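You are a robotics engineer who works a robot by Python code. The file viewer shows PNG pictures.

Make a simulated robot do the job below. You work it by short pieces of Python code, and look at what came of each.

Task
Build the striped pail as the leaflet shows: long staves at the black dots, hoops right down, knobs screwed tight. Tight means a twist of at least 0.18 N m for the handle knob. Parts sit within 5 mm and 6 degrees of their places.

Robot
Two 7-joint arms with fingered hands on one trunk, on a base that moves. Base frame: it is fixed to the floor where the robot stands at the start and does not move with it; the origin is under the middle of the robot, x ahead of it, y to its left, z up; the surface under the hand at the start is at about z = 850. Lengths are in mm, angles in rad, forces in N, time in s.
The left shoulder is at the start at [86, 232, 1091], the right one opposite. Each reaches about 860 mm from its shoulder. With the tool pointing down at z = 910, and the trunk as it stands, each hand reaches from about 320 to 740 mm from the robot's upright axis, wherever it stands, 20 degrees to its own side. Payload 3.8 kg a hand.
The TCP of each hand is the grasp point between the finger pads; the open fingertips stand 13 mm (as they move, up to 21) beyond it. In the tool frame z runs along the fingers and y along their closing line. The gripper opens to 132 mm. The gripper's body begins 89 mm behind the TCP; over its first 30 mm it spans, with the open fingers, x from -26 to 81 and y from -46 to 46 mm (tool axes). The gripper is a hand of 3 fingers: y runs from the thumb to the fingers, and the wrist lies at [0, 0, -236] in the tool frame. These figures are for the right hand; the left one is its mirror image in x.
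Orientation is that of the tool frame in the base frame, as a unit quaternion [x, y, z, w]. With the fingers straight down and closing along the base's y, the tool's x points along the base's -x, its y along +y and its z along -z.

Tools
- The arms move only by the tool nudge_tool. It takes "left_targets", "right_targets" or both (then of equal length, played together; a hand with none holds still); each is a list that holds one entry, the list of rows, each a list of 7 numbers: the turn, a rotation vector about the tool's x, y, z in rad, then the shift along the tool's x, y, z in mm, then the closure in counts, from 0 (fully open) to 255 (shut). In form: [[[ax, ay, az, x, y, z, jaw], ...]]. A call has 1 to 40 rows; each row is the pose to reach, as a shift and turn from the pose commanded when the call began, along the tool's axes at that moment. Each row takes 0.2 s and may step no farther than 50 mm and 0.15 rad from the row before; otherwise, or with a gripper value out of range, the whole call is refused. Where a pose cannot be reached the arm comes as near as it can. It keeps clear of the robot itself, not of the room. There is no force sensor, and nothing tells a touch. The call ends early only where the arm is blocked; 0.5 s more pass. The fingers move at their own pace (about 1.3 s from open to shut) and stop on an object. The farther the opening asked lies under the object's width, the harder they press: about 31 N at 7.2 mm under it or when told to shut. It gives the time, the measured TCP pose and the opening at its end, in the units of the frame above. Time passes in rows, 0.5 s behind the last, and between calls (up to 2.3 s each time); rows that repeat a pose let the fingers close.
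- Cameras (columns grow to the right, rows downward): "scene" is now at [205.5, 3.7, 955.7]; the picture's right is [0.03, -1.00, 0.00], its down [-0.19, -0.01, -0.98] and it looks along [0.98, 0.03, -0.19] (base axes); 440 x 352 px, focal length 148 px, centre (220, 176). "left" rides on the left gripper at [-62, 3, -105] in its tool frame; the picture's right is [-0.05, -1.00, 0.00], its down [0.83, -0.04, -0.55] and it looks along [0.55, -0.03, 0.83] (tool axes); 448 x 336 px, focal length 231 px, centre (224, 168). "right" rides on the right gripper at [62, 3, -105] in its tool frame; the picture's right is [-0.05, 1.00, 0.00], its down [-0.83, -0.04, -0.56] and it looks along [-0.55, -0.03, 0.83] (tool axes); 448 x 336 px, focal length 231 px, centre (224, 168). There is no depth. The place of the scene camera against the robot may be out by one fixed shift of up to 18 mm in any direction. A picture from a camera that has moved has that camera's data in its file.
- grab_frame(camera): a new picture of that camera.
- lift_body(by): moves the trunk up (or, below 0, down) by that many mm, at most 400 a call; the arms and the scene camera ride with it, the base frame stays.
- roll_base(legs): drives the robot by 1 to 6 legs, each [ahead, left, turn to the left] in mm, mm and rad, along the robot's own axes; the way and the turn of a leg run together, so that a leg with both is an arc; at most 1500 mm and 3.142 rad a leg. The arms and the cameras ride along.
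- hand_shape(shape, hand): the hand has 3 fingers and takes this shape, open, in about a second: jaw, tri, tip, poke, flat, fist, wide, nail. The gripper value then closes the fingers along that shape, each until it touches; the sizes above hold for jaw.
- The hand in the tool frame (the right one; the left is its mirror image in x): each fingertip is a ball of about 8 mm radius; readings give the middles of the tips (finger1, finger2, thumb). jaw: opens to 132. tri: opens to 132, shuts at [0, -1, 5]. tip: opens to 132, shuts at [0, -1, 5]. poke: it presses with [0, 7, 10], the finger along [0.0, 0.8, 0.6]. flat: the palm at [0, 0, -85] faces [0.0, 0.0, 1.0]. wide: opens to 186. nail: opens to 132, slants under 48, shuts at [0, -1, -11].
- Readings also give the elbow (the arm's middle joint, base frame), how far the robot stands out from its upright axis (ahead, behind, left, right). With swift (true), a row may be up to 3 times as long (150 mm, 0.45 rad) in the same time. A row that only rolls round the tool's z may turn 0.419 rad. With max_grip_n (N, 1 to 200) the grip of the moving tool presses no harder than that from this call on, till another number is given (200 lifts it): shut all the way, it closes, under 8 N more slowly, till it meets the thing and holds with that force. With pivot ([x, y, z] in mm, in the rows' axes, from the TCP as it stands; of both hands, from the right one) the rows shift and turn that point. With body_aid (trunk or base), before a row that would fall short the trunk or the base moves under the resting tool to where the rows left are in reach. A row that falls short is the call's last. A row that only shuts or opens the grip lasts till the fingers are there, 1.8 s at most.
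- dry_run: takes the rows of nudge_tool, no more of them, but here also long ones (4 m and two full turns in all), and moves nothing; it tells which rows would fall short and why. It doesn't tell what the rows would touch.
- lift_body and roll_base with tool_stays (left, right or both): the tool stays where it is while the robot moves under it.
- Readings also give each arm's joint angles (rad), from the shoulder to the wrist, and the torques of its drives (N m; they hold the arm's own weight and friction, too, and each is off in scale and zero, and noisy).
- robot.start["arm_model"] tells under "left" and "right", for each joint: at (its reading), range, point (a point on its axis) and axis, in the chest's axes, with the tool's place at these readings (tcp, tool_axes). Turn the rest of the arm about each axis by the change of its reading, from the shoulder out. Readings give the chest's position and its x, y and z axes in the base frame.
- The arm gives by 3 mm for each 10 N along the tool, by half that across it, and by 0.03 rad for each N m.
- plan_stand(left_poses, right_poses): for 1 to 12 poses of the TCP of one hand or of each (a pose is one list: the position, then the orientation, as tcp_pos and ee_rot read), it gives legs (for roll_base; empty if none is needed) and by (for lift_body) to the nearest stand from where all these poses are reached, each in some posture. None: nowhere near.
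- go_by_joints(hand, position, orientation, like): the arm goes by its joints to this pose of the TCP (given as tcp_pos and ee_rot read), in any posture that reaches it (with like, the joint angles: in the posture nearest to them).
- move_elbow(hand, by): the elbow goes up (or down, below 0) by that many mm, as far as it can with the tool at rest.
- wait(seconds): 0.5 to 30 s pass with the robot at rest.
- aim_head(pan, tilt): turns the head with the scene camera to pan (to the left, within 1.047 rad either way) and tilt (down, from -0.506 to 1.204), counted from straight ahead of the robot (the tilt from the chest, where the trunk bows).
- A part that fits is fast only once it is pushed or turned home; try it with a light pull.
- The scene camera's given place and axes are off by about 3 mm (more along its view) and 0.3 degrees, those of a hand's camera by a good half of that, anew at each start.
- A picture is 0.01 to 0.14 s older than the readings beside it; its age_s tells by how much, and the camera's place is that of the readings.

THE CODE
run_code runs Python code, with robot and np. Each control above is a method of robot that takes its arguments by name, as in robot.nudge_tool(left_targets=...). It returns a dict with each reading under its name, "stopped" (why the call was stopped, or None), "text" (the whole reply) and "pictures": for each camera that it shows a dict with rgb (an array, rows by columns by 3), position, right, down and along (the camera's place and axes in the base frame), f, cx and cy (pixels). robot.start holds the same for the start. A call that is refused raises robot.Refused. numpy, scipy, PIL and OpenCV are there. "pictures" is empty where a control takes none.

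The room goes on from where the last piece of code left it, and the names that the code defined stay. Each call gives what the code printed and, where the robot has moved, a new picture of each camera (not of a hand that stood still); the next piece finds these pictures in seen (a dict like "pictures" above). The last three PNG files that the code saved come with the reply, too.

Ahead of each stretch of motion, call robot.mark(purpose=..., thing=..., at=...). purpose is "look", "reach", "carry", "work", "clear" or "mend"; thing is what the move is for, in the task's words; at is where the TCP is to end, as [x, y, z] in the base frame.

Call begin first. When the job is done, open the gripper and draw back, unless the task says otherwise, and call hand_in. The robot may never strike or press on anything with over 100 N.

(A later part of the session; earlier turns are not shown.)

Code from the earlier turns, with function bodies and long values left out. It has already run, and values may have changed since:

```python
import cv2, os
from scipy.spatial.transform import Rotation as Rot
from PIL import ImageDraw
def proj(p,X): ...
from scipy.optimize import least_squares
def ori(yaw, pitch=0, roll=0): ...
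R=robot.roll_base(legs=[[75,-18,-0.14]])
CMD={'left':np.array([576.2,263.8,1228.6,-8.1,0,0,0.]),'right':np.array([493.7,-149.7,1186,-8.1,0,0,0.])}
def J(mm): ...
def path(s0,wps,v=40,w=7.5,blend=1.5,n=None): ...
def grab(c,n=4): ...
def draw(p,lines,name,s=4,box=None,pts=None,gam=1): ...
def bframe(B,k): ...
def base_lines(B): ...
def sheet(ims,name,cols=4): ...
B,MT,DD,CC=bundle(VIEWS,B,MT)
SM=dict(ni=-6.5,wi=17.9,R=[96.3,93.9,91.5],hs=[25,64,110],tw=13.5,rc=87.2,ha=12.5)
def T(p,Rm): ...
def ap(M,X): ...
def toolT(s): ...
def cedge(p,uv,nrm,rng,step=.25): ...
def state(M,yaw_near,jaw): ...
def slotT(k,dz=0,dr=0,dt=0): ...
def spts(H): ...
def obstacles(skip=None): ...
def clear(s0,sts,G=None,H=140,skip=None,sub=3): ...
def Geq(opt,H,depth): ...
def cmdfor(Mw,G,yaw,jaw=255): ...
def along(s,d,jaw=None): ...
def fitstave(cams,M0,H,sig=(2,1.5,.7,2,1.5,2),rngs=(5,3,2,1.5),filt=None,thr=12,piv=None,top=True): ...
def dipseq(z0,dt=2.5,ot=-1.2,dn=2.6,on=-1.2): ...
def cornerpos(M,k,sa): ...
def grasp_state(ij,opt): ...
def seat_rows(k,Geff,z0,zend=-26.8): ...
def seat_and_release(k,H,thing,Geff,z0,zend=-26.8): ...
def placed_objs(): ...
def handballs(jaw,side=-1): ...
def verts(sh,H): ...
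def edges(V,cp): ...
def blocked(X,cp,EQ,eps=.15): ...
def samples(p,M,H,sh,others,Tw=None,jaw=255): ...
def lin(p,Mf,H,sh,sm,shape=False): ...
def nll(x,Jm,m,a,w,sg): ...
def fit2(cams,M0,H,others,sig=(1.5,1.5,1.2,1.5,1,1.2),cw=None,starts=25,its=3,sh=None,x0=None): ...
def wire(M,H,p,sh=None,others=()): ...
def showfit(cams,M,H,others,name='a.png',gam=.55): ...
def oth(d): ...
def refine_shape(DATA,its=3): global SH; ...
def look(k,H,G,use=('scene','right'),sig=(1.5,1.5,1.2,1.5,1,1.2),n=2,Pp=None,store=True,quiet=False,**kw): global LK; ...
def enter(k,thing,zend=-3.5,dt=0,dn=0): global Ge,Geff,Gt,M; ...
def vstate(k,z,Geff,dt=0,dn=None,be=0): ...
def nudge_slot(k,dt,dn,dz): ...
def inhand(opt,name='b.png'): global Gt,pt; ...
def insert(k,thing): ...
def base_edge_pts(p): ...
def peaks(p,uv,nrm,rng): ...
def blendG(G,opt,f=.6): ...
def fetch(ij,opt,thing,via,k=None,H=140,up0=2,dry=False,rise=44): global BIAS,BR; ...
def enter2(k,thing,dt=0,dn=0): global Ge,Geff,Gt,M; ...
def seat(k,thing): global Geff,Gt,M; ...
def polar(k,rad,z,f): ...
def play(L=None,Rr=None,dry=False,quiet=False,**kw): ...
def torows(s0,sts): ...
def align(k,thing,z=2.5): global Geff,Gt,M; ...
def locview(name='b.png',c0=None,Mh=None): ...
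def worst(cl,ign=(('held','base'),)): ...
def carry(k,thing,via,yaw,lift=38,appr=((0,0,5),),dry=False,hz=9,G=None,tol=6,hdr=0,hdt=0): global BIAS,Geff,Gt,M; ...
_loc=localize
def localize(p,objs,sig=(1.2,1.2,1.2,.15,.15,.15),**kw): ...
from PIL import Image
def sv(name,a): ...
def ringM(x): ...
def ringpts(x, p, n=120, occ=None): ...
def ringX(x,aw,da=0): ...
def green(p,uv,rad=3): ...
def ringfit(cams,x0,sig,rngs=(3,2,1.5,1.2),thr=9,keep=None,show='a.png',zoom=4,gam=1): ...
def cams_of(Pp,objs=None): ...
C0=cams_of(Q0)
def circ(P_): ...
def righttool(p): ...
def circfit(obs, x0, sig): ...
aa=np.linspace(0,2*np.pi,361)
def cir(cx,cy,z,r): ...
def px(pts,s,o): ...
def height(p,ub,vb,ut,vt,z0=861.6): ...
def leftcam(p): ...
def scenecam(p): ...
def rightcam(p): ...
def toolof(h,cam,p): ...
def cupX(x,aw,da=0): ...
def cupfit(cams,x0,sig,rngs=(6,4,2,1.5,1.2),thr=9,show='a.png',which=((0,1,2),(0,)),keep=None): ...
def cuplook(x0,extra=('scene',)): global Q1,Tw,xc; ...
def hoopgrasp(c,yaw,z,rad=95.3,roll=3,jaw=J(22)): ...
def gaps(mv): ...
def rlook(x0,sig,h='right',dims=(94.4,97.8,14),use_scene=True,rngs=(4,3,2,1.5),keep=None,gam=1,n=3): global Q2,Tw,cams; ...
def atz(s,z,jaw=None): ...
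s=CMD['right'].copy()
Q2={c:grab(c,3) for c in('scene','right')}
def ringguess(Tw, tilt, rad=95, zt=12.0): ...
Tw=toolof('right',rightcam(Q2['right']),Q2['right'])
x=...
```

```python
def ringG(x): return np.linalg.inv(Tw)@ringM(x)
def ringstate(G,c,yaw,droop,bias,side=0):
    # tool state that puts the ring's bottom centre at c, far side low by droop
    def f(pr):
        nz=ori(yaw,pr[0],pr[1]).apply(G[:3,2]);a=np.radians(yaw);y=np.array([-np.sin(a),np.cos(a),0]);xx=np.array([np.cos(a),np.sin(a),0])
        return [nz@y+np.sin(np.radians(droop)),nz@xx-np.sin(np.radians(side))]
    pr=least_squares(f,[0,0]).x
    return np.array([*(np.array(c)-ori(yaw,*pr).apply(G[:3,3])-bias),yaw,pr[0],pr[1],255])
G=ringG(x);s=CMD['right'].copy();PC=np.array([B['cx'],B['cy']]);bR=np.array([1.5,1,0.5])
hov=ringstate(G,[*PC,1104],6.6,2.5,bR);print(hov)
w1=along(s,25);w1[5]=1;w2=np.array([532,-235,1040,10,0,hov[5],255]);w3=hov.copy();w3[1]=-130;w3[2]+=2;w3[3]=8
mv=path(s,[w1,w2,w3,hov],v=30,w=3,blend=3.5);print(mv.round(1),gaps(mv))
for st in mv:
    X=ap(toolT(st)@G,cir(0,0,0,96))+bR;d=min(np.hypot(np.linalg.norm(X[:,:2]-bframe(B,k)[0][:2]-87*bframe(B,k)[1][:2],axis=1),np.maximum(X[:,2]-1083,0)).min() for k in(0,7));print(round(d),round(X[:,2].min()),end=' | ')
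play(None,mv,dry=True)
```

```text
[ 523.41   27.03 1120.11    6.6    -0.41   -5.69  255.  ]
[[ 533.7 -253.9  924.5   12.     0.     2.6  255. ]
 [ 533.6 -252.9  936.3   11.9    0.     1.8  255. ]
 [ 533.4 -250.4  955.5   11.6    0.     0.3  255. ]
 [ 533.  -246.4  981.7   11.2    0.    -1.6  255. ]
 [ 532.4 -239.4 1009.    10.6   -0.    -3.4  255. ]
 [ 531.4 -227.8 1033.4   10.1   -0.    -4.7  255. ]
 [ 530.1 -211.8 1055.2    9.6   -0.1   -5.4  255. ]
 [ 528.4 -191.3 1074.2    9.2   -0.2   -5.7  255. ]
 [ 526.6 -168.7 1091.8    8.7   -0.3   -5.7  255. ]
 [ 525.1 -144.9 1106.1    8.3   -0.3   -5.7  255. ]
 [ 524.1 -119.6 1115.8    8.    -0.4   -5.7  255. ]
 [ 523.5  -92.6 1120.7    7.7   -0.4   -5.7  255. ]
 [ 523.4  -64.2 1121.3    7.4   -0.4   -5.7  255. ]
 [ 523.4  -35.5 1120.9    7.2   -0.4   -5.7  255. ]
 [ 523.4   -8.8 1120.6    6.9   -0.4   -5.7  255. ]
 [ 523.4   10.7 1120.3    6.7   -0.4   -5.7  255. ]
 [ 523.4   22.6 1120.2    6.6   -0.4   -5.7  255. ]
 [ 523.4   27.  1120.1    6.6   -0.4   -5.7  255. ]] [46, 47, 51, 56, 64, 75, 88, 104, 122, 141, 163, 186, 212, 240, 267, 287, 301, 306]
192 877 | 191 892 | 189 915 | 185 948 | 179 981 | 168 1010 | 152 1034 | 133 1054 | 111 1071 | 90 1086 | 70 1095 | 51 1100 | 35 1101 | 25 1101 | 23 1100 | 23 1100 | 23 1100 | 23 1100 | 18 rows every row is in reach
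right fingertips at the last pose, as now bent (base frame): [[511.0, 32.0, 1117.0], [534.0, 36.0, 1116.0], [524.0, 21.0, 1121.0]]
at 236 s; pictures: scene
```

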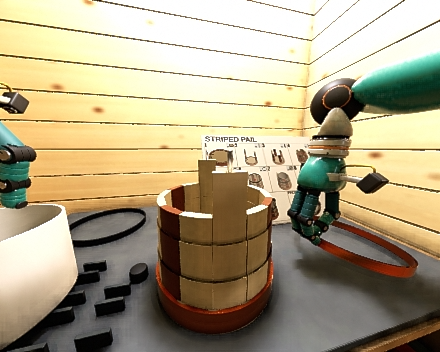

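```python
robot.mark(purpose="carry",thing="red hoop",at=[float(v) for v in hov[:3]])
play(None,mv,quiet=True);print(R['right_tcp_pos'],R['right_opening'],R['right_fingertips'],R['right_joint angles'])
def xof(M_): rv=np.degrees(Rot.align_vectors([M_[:3,2]],[[0,0,1]])[0].as_rotvec());return [*M_[:3,3],rv[0],rv[1]]
def hooplook(h,G,dims,sig=(3,3,3,3,3),rngs=(6,4,3,2,1.5),gam=1,keep=None,n=3):
    global Q2,Tw,cams
    Q2={c:grab(c,n) for c in('scene',h)};ch=(rightcam if h=='right' else leftcam)(Q2[h])
    ch,d,e=_loc(ch,placed_objs(),sig=(1.2,1.2,1.2,.15,.15,.15));print('cam fix',d.round(2),len(e))
    Tw=toolof(h,ch,Q2[h]);print('tool seen - cmd',(state(Tw,CMD[h][3],0)-CMD[h])[:6])
    cams=[ch,scenecam(Q2['scene'])]
    x=ringfit(cams,[*xof(Tw@G),*dims],[*sig,.01,.01,.01],rngs=rngs,show='a.png',keep=keep,gam=gam);print('ring in tool',ap(np.linalg.inv(Tw),x[:3]),'off pail',x[:2]-PC);return x
RD=(94.4,97.8,14)
x=hooplook('right',G,RD)
draw(cams[0],base_lines(B),'b.png',3)
```

```text
[524.5, 26.5, 1121.0] 7.4 [[12.1, 6.3, 2.3], [-12.3, 7.9, 3.0], [0.6, -4.9, 1.1]] [2.066, 0.22, -1.25, 1.014, 1.799, -1.805, -0.578]
cam fix [ 0.26  0.75  1.31  0.02 -0.05  0.07] 48
tool seen - cmd [ 0.85 -0.48  1.09  0.22  0.09 -0.01]
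ring [ 536.5   -66.28 1105.84    0.24    1.68   94.4    97.8    14.  ] n [101, 84] mad px 0.66
ring in tool [ -1.21 -91.63  24.58] off pail [ 0.38 -1.65]
at 240 s; pictures: scene, right, a.png, b.png
```

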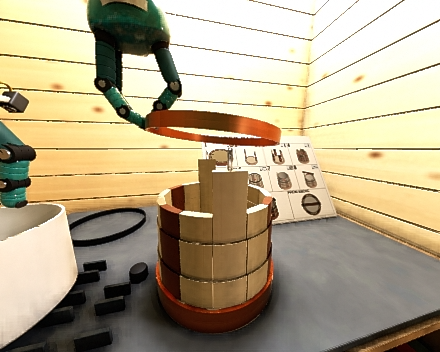

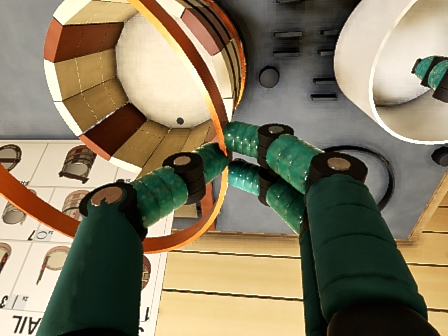

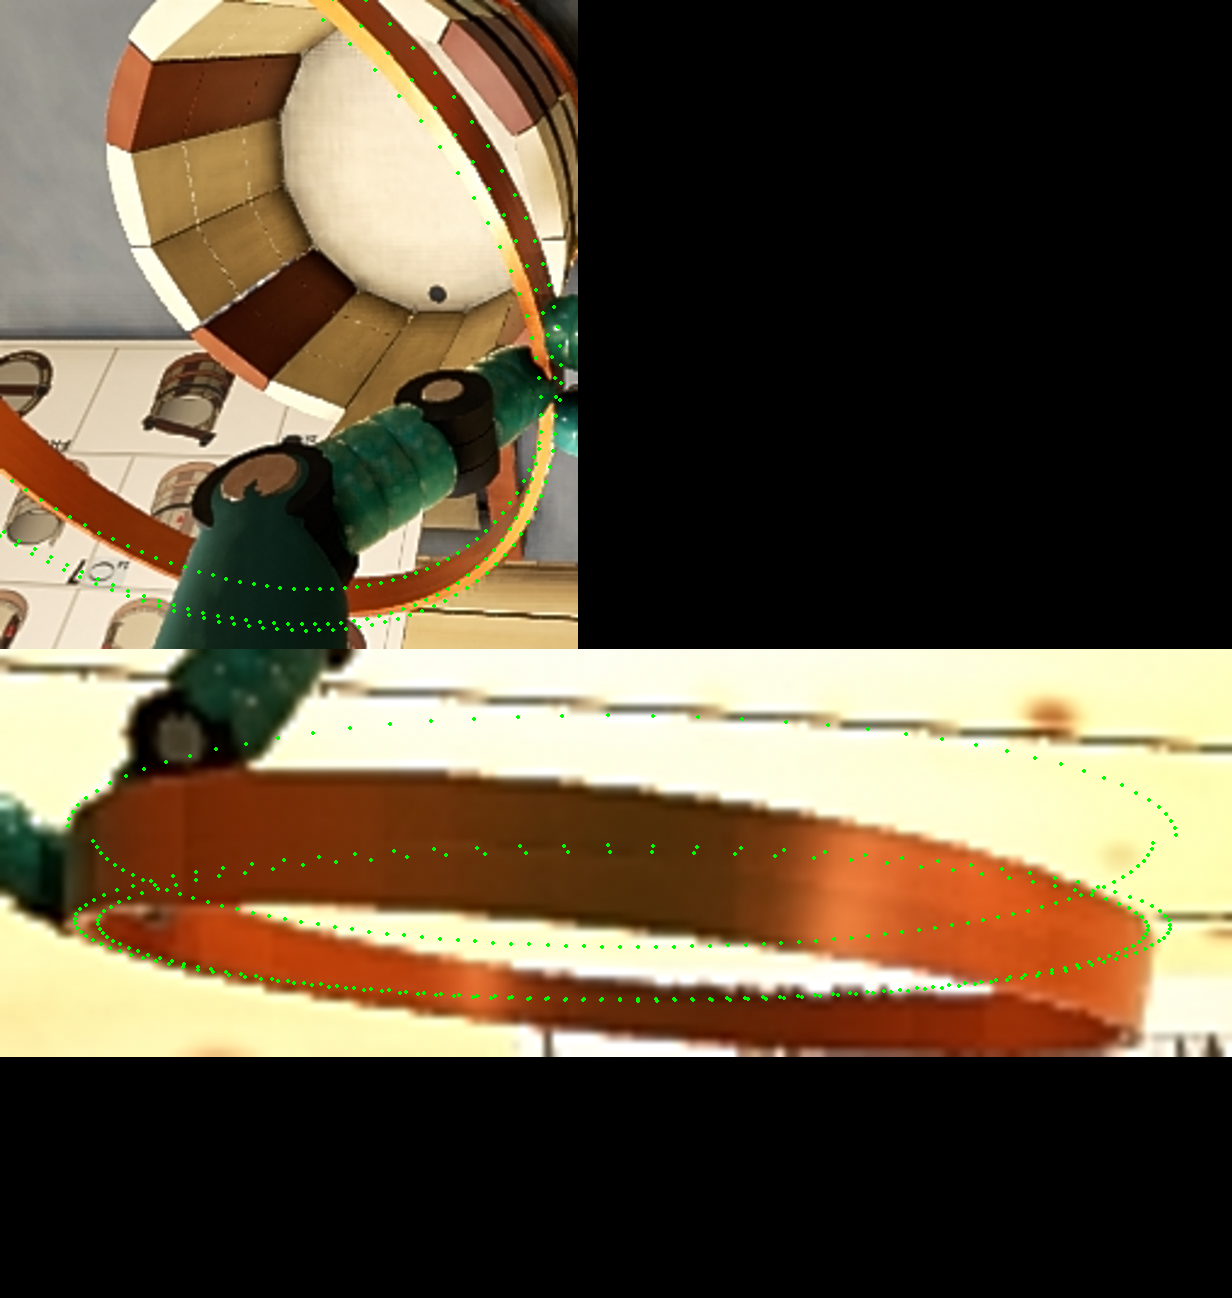

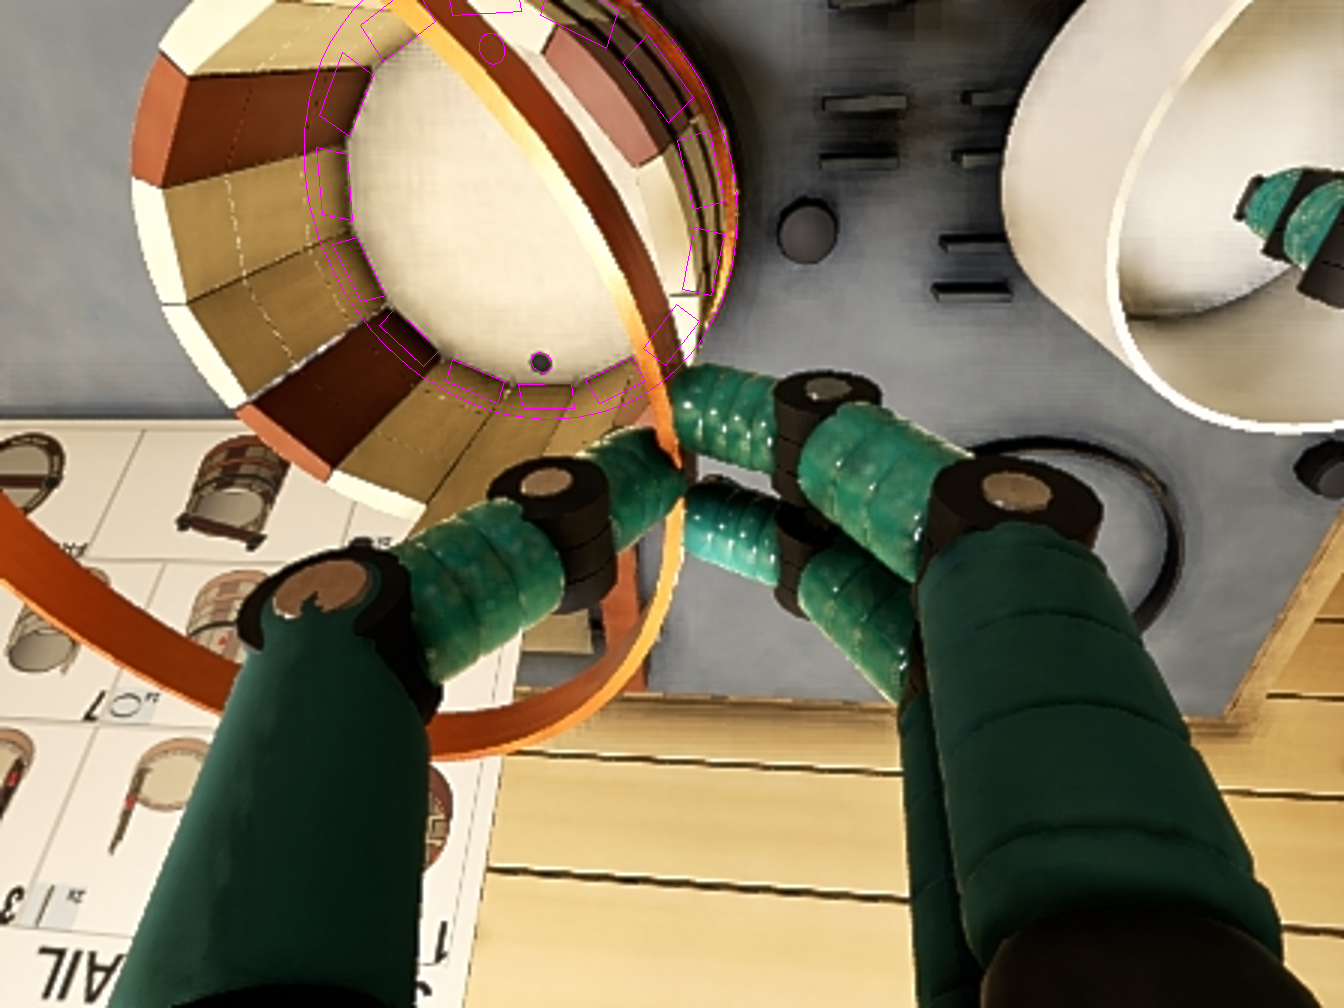

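```python
def ringscore(cams,x,keep=None):
    sc=0
    for ci,p in enumerate(cams):
        aw=ringpts(x,p);X=ringX(x,aw);m=(X-p['position'])@p['along']>10
        if keep is not None: m&=keep(ci,p,X,aw)
        aw=aw[m];uv=proj(p,ringX(x,aw));tn=proj(p,ringX(x,aw,.01))-uv;tn/=np.linalg.norm(tn,axis=1)[:,None];nr=np.stack([-tn[:,1],tn[:,0]],1)
        e,g_=cedge(p,uv,nr,1.5);sc+=((g_>12)&(np.linalg.norm(e-uv,axis=1)<.7)&~green(p,uv)).sum()
    return sc
import io,contextlib
def ringmulti(cams,starts,dims,sig=(3,3,3,3,3),keep=None,gam=1):
    best=None
    for x0 in starts:
        with contextlib.redirect_stdout(io.StringIO()): x=ringfit(cams,[*x0,*dims],[*sig,.01,.01,.01],rngs=(5,3,2,1.5),show=None,keep=keep)
        sc=ringscore(cams,x,keep)
        if best is None or sc>best[0]: best=(sc,x)
    print('score',best[0]);return ringfit(cams,best[1],[*sig,.01,.01,.01],rngs=(2,1.5,1.2),keep=keep,gam=gam)
x=ringmulti(cams,[ringguess(Tw,t_) for t_ in(2,4,6,8,10)],RD);G=ringG(x);print('in tool',G[:3,3],np.degrees(np.arcsin(G[:2,2])),'off pail',x[:2]-PC)
print('wall top in tool',ap(G@T([0,0,0],np.eye(3)),np.c_[96.1*np.cos(aa),96.1*np.sin(aa),np.full(361,14)])[np.argmax(ap(G,cir(0,0,14,96.1))[:,1])])
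```

```text
score 269
ring [ 536.63  -64.46 1097.67    6.08    1.53   94.4    97.79   14.01] n [130, 112] mad px 0.22
in tool [ -1.61 -89.04  32.53] [ -0.47 -11.92] off pail [0.52 0.17]
wall top in tool [-1.44  2.09 -1.02]
at 240 s; pictures: a.png
```

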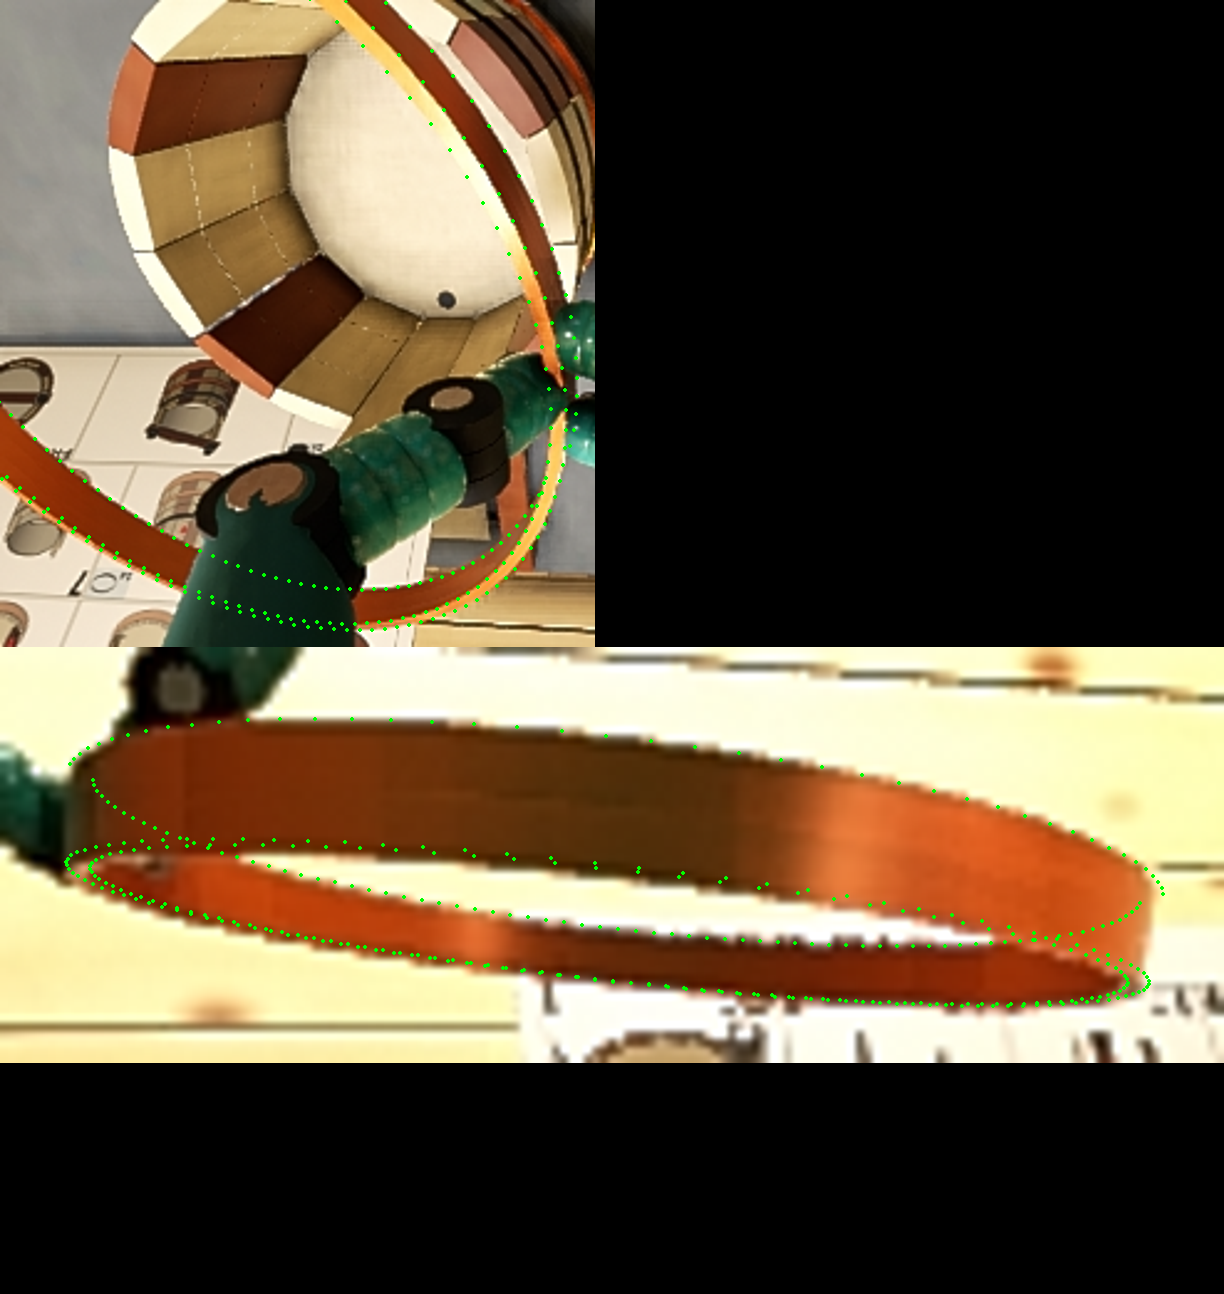

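```python
bR=(state(Tw,CMD['right'][3],0)-CMD['right'])[:3];s=CMD['right'].copy()
t1=ringstate(G,[*PC,1082],6.6,2.5,bR,side=0);t2=ringstate(G,[*PC,1047],6.6,1.5,bR);print(t1,t2)
mv=path(s,[t1,t2],v=14,w=2.5,blend=2);print(mv.round(1))
robot.mark(purpose="carry",thing="red hoop",at=[float(v) for v in t2[:3]])
play(None,mv,quiet=True);print(R['right_tcp_pos'],R['right_opening'],R['right_fingertips'])
def hooplook(h,G,dims,tilts=(0,2,4,6),gam=1,keep=None,n=3,starts=None):
    global Q2,Tw,cams
    Q2={c:grab(c,n) for c in('scene',h)};ch=(rightcam if h=='right' else leftcam)(Q2[h])
    ch,d,e=_loc(ch,placed_objs(),sig=(1.2,1.2,1.2,.15,.15,.15));print('cam fix',d.round(2),len(e))
    Tw=toolof(h,ch,Q2[h]);print('tool seen - cmd',(state(Tw,CMD[h][3],0)-CMD[h])[:6])
    cams=[ch,scenecam(Q2['scene'])]
    x=ringmulti(cams,starts or [xof(Tw@G)]+[ringguess(Tw,t_,dims[0]+.6) for t_ in tilts],dims,keep=keep,gam=gam);G=ringG(x)
    print('in tool',G[:3,3],np.degrees(np.arcsin(G[:2,2])),'off pail',x[:2]-PC);return x,G
def unhid(ci,p,X,aw):
    # ring points not hidden by the staves
    o=np.array(p['position'],float);t_=np.linspace(0,.985,60)[None,:,None];Y=o+(X[:,None]-o)*t_;D=Y[...,:2]-PC;r=np.linalg.norm(D,axis=2)
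    n0=bframe(B,0)[1][:2];lat=np.abs(D@np.array([-n0[1],n0[0]]));top=np.where(lat<21.5,1060,1010)
    return ~((r>79)&(r<92)&(Y[...,2]<top)).any(1)
x,G=hooplook('right',G,RD,keep=unhid)
```

```text
[ 522.81   28.2  1098.41    6.6     0.47   -9.42  255.  ] [ 522.79   28.49 1061.78    6.6     0.47  -10.42  255.  ]
[[ 523.3   27.2 1117.2    6.6   -0.3   -6.2  255. ]
 [ 523.1   27.6 1109.2    6.6    0.    -7.5  255. ]
 [ 522.9   28.1 1097.1    6.6    0.3   -9.   255. ]
 [ 522.8   28.3 1084.8    6.6    0.5   -9.8  255. ]
 [ 522.8   28.4 1072.7    6.6    0.5  -10.1  255. ]
 [ 522.8   28.5 1064.7    6.6    0.5  -10.3  255. ]
 [ 522.8   28.5 1061.8    6.6    0.5  -10.4  255. ]]
[523.2, 29.3, 1061.1] 7.4 [[12.1, 6.3, 2.3], [-12.3, 7.9, 3.0], [0.6, -4.9, 1.1]]
cam fix [-0.1   0.11  1.31 -0.05 -0.02  0.02] 46
tool seen - cmd [ 1.    0.98  1.02  0.31 -0.15 -0.01]
score 286
ring [ 538.09  -63.37 1044.79    1.53   -0.2    94.4    97.81   14.01] n [133, 102] mad px 0.33
in tool [ -2.92 -89.07  34.74] [  0.06 -11.94] off pail [1.97 1.26]
at 242 s; pictures: scene, right, a.png
```

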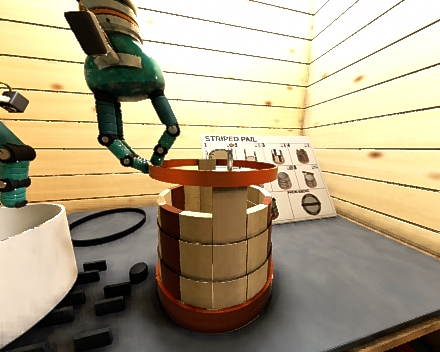

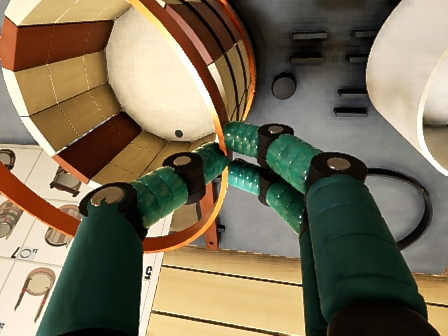

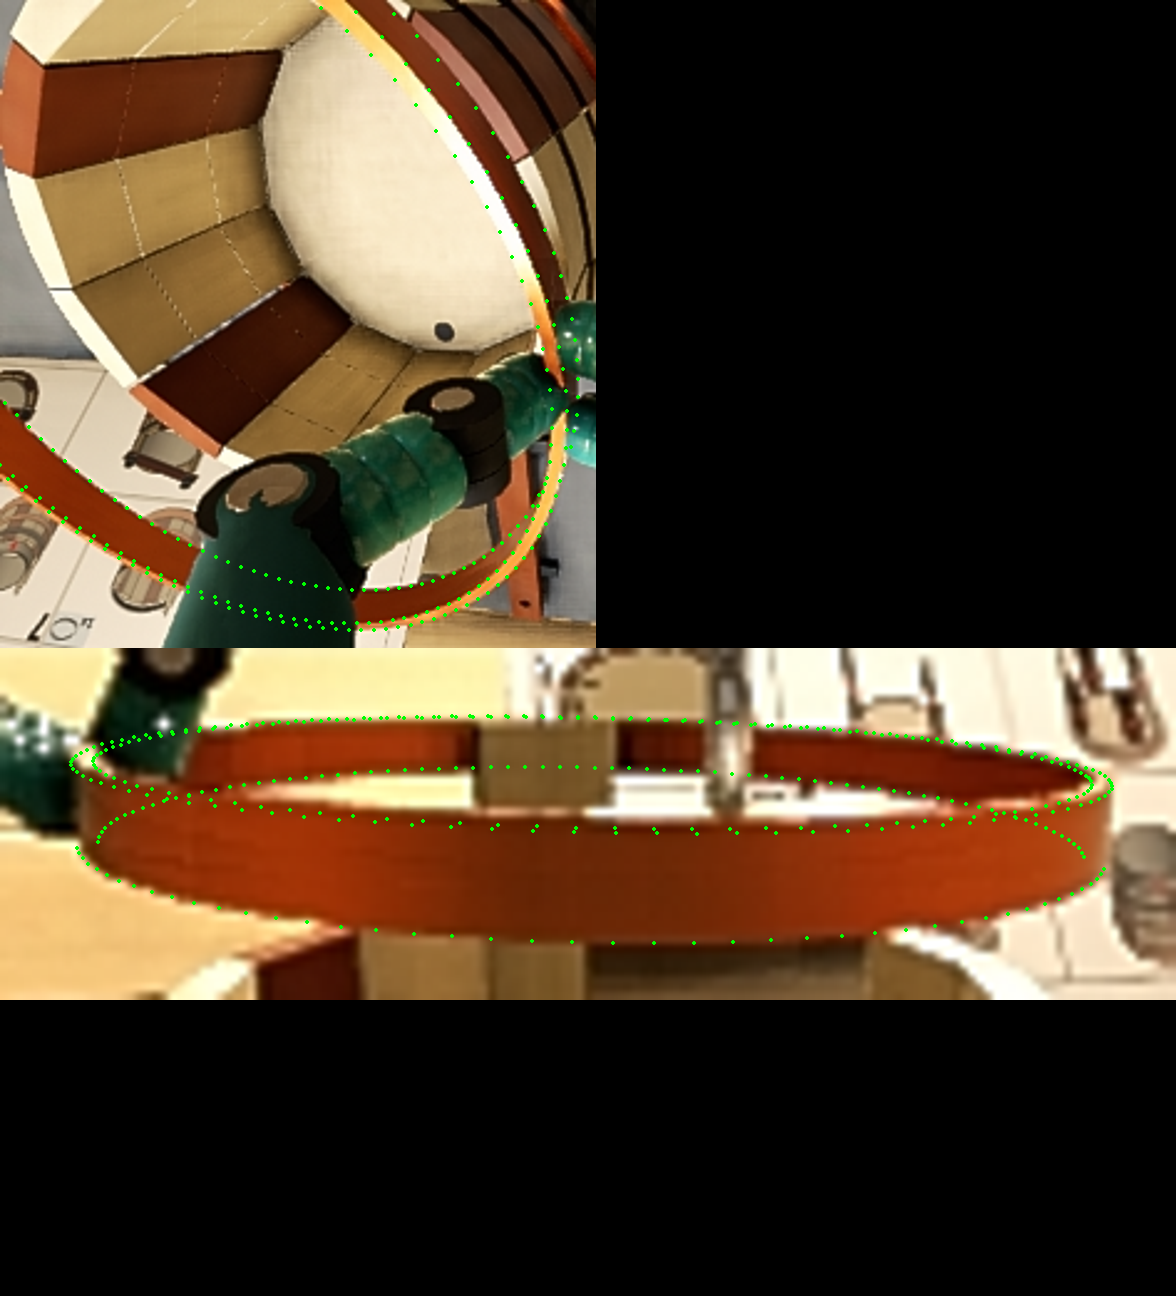

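```python
s=CMD['right'].copy();t2=s+[-1,-1.1,0,0,0,0,0];t2[2]=1017.3
mv=path(s,[atz(t2,1030),t2],v=12,w=2.5,blend=2);print(mv[:,2].round(1))
robot.mark(purpose="carry",thing="red hoop",at=[float(v) for v in t2[:3]])
play(None,mv,quiet=True);print(R['right_tcp_pos'],R['right_opening'],R['right_fingertips'],R['right_joint torques'])
x,G=hooplook('right',G,RD,keep=unhid)
```

```text
[1058.9 1050.9 1039.5 1028.2 1020.2 1017.3]
[522.4, 27.2, 1018.7] 7.5 [[12.1, 6.3, 2.3], [-12.3, 7.9, 3.0], [0.6, -4.9, 1.1]] [10.5, 3.74, 4.95, 0.4, 0.24, -0.1, -0.13]
cam fix [-0.44  0.1   0.53 -0.06  0.03  0.04] 35
tool seen - cmd [ 0.61  0.34  3.25  0.3   0.05 -0.05]
score 208
ring [ 535.44  -64.84 1004.74    1.58   -0.1    94.4    97.8    14.02] n [114, 128] mad px 0.45
in tool [ -1.67 -89.03  32.55] [ -0.23 -12.03] off pail [-0.68 -0.21]
at 243 s; pictures: scene, right, a.png
```

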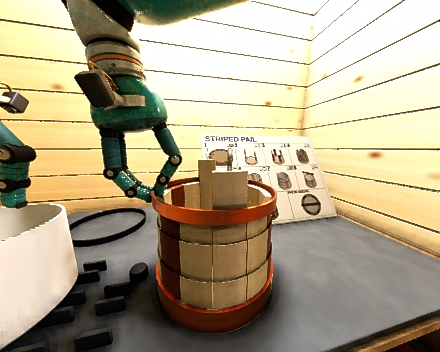

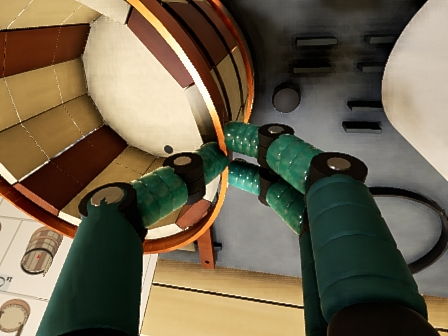

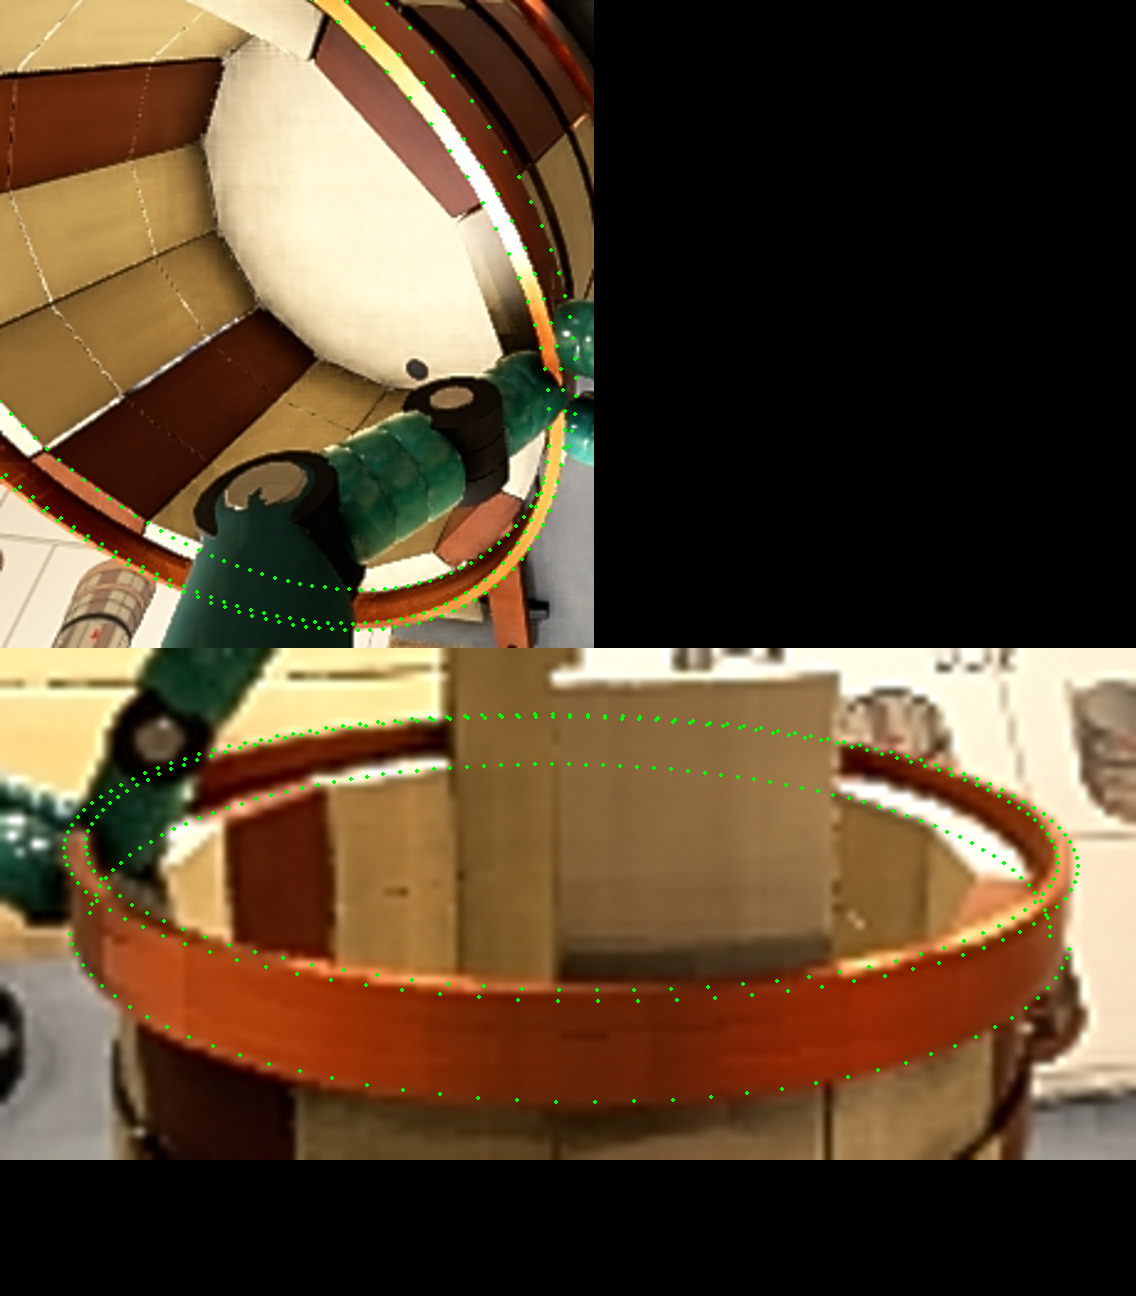

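```python
s=CMD['right'].copy()
robot.mark(purpose="clear",thing="red hoop",at=[float(v) for v in along(s,4)[:3]])
play(None,[along(s,0,J(24)),along(s,4,J(40))],quiet=True);print(R['right_tcp_pos'],R['right_opening'],R['right_fingertips'],R['right_joint torques'])
Q2={c:grab(c,3) for c in('scene','right')}
sv('b.png',cv2.resize(Q2['scene']['rgb'][140:340,120:320],None,fx=6,fy=6,interpolation=cv2.INTER_CUBIC))
```

```text
[521.0, 28.5, 1022.7] 39.2 [[12.4, 27.7, 4.5], [-11.3, 26.6, 4.8], [0.2, -28.3, 4.1]] [11.88, 4.77, 6.25, -0.45, 0.11, -0.09, -0.11]
at 245 s; pictures: scene, right, b.png
```

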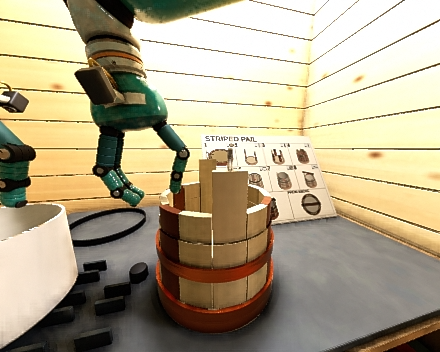

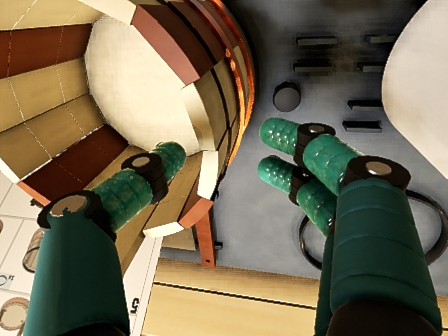

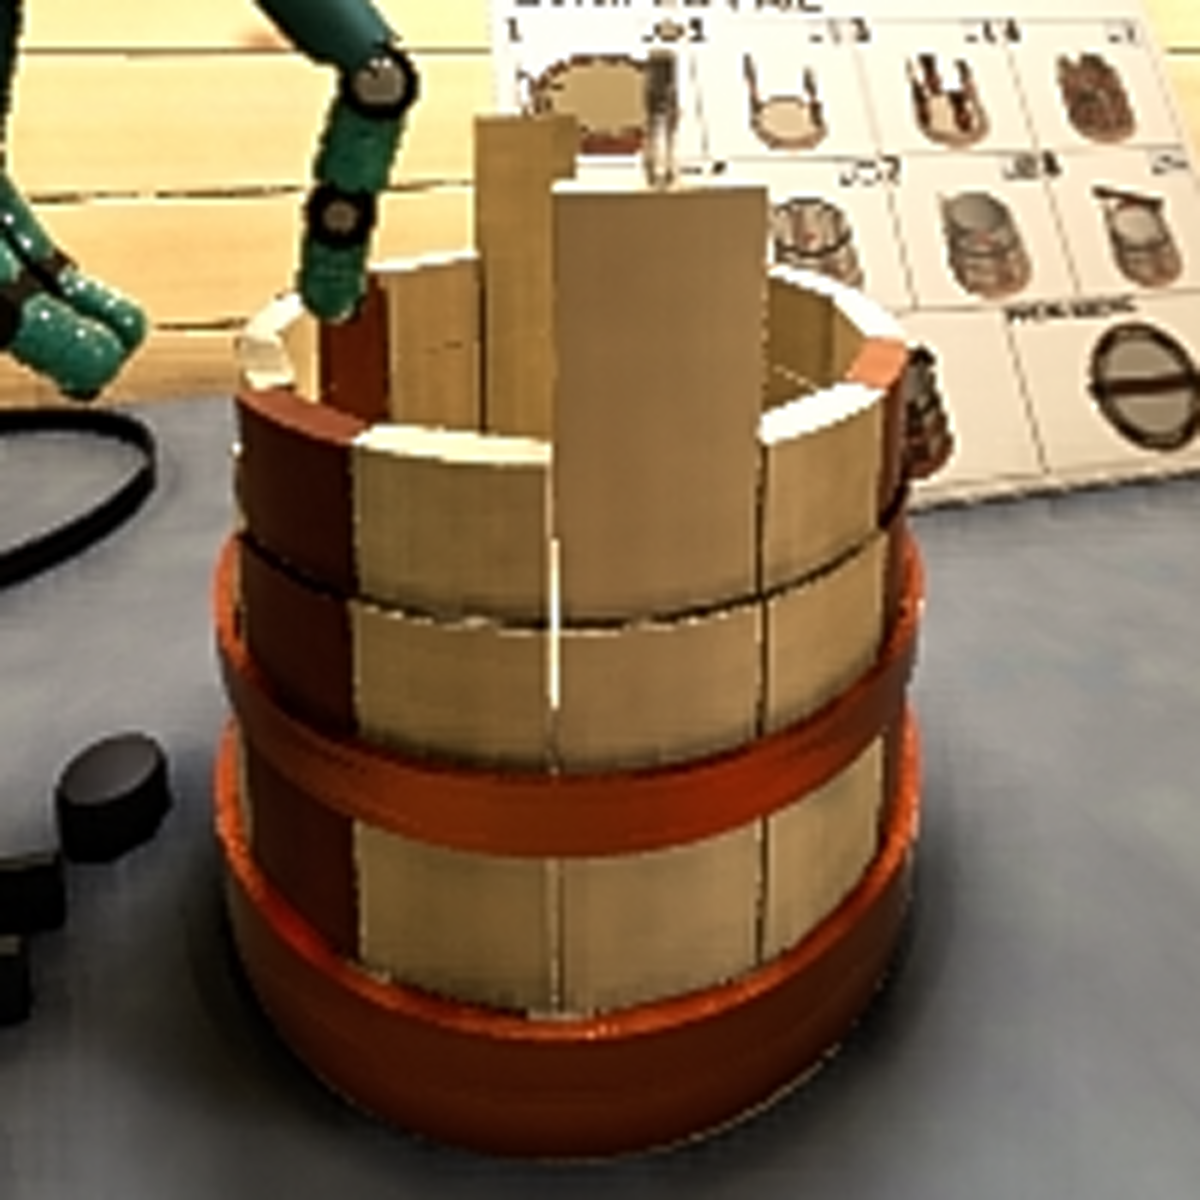

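```python
x,G_=hooplook('right',G,RD,keep=unhid,starts=[[*PC,z,0,0] for z in(929,931,934,937)])
print(slotT(0,-24)[:3,3],SM)
p=cams[1]
draw(p,[(cir(*PC,931,96.3),(0,255,0)),(cir(*PC,978,93.9),(0,255,255)),(cir(*PC,945,97.8),(255,255,0)),(cir(*PC,931,97.8),(255,0,255))],'b.png',9,(145,200,285,300))
```

```text
cam fix [ 0.39  0.42  0.89  0.   -0.04  0.02] 30
tool seen - cmd [ 0.96 -0.8   1.27  0.18  0.14  0.04]
score 105
ring [534.73 -68.18 923.63  -2.77   6.26  94.41  97.79  14.  ] n [52, 121] mad px 0.55
in tool [  0.35 -76.13 114.53] [-7.15 -8.3 ] off pail [-1.39 -3.55]
[449.49 -74.61 868.95] {'ni': -6.7, 'wi': 17.9, 'R': [96.3, 93.9, 91.5], 'hs': [24.3, 62, 109], 'tw': 13.7, 'rc': 87.2, 'ha': 12.5}
at 245 s; pictures: a.png, b.png
```

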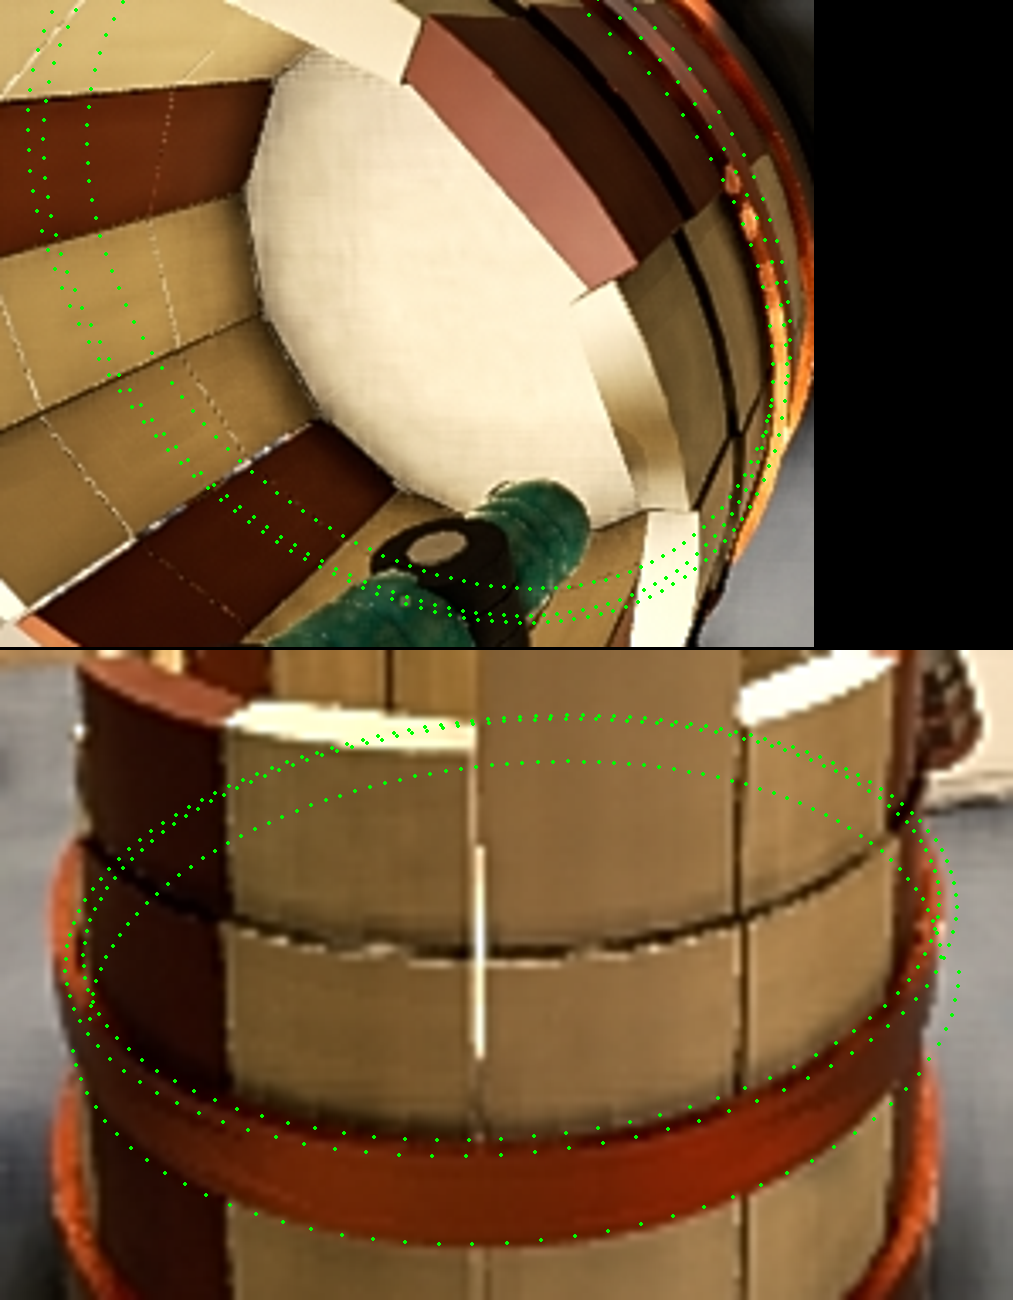

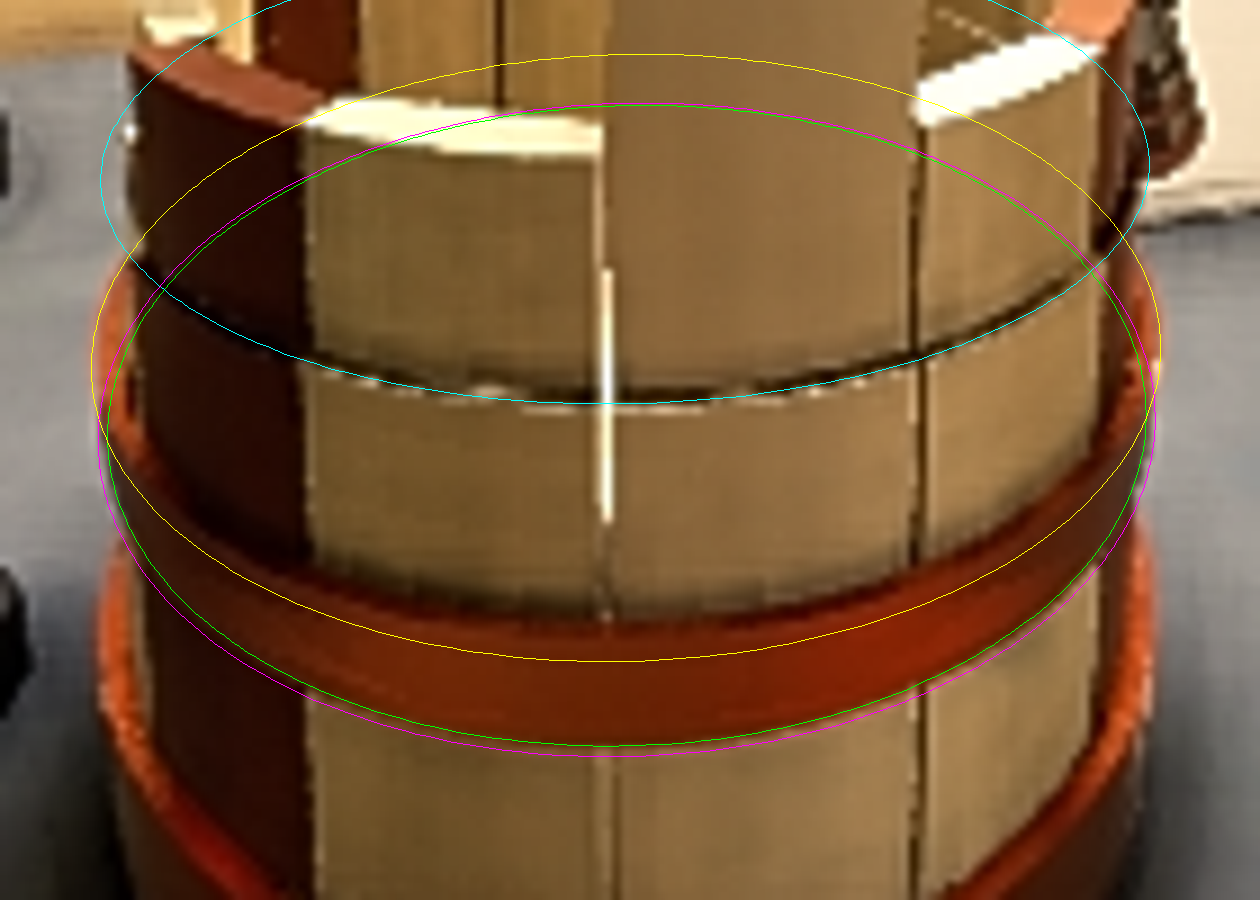

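```python
def unwrap(p,r,z0,z1,a0,a1,s=6):
    a=np.radians(np.linspace(a0,a1,int(abs(a1-a0)*np.pi/180*r*s/1.4)));z=np.linspace(z1,z0,int((z1-z0)*s))
    X=np.stack([np.tile(PC[0]+r*np.cos(a),(len(z),1)),np.tile(PC[1]+r*np.sin(a),(len(z),1)),np.tile(z[:,None],(1,len(a)))],-1)
    uv=proj(p,X).astype(np.float32)-.5;im=cv2.remap(np.asarray(p['rgb']).astype(np.float32),uv[...,0],uv[...,1],cv2.INTER_CUBIC)
    I=Image.fromarray(np.clip(im,0,255).astype(np.uint8));D=ImageDraw.Draw(I)
    for zz in (893,931,945,978,992,1009):
        if z0<zz<z1:
            for u in range(0,I.width,24): D.line([(u,(z1-zz)*s),(u+6,(z1-zz)*s)],fill=(0,255,255))
    return I
print(np.round(C0['scene']['position'],1),np.round(cams[1]['position'],1))
sheet([unwrap(C0['scene'],96.3,885,985,112,240),unwrap(cams[1],96.3,885,985,112,240)],'a.png',1)
```

```text
[ 296.5  -47.  1083.5] [ 296.9  -46.9 1083.1]
at 245 s; pictures: a.png
```

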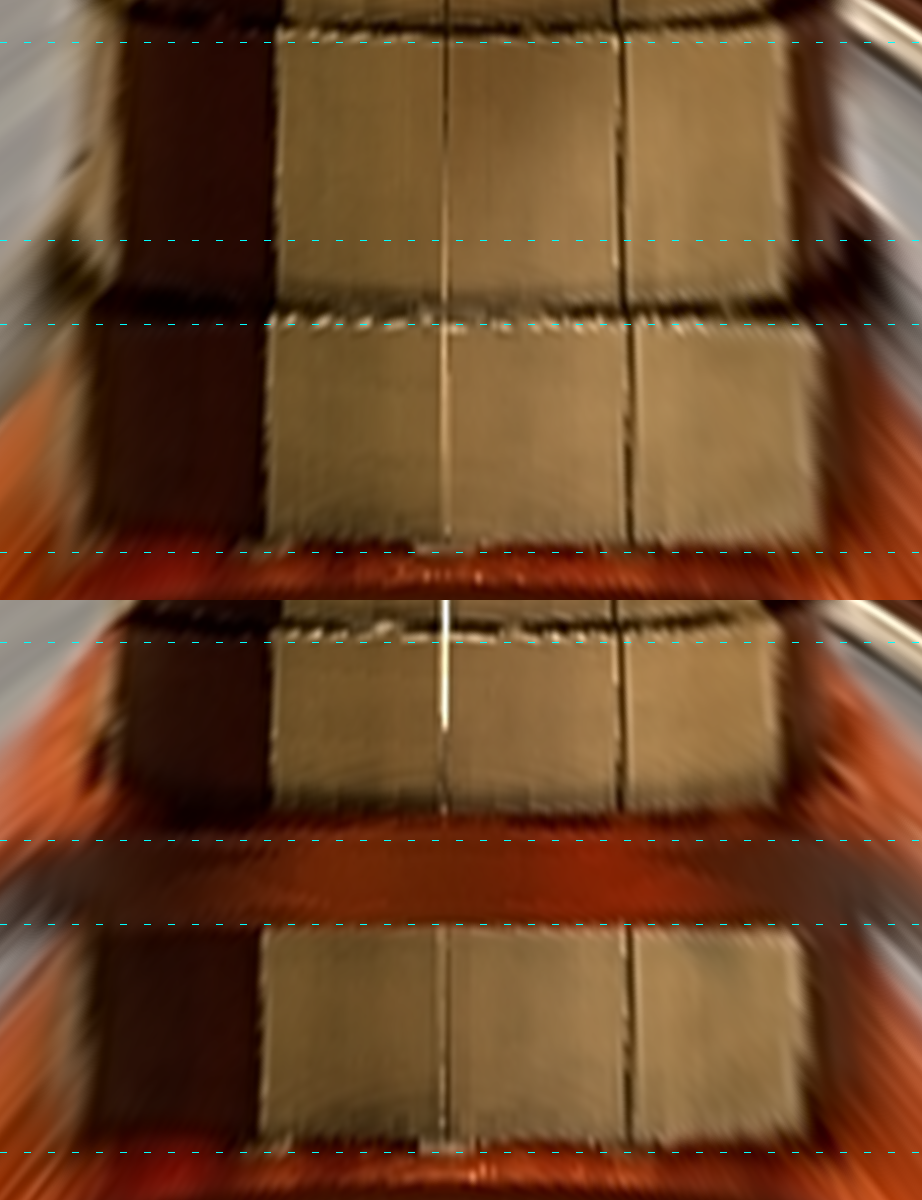

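```python
def pailstate(rad,z,jaw,bias,yaw=6.6):
    a=np.radians(yaw);return np.array([PC[0]-rad*np.sin(a)-bias[0],PC[1]+rad*np.cos(a)-bias[1],z-bias[2],yaw,0,0,jaw])
s=CMD['right'].copy();jw=s[6];bR=np.array([1,-.2,1.5])
w1=pailstate(79,1000,jw,bR);w1[5]=-4
mv=np.vstack([path(s,[w1,pailstate(76.5,972,jw,bR),pailstate(73.6,962,jw,bR)],v=24,w=5,blend=1.2),[pailstate(73.2,z,jw,bR) for z in(957,953,950.5)]]);print(mv.round(1))
Qb=grab('scene',4)
robot.mark(purpose="work",thing="red hoop",at=[float(v) for v in mv[-1,:3]])
play(None,mv,quiet=True);print(R['right_tcp_pos'],R['right_opening'],R['right_fingertips'],R['right_joint torques'])
Q2={c:grab(c,4) for c in('scene','right')}
sheet([unwrap(scenecam(Qb),96.3,885,985,112,240),unwrap(scenecam(Q2['scene']),96.3,885,985,112,240)],'a.png',1)
sv('b.png',cv2.resize(Q2['scene']['rgb'][140:340,110:310],None,fx=6,fy=6,interpolation=cv2.INTER_CUBIC))
```

```text
[[ 522.7   24.4 1016.2    6.6    0.4   -9.   177.7]
 [ 525.    17.1 1002.6    6.6    0.1   -5.3  177.7]
 [ 526.2   12.9  984.9    6.6    0.    -2.1  177.7]
 [ 526.5   10.3  967.1    6.6    0.    -0.2  177.7]
 [ 526.7    8.7  960.5    6.6    0.     0.   177.7]
 [ 526.7    8.3  955.5    6.6    0.     0.   177.7]
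 [ 526.7    8.3  951.5    6.6    0.     0.   177.7]
 [ 526.7    8.3  949.     6.6    0.     0.   177.7]]
[525.9, 8.7, 948.9] 39.8 [[12.4, 27.7, 4.5], [-11.6, 28.4, 5.4], [0.2, -28.3, 4.1]] [12.57, 3.51, 6.91, 0.46, 0.16, -0.11, -0.13]
at 247 s; pictures: scene, right, a.png, b.png
```

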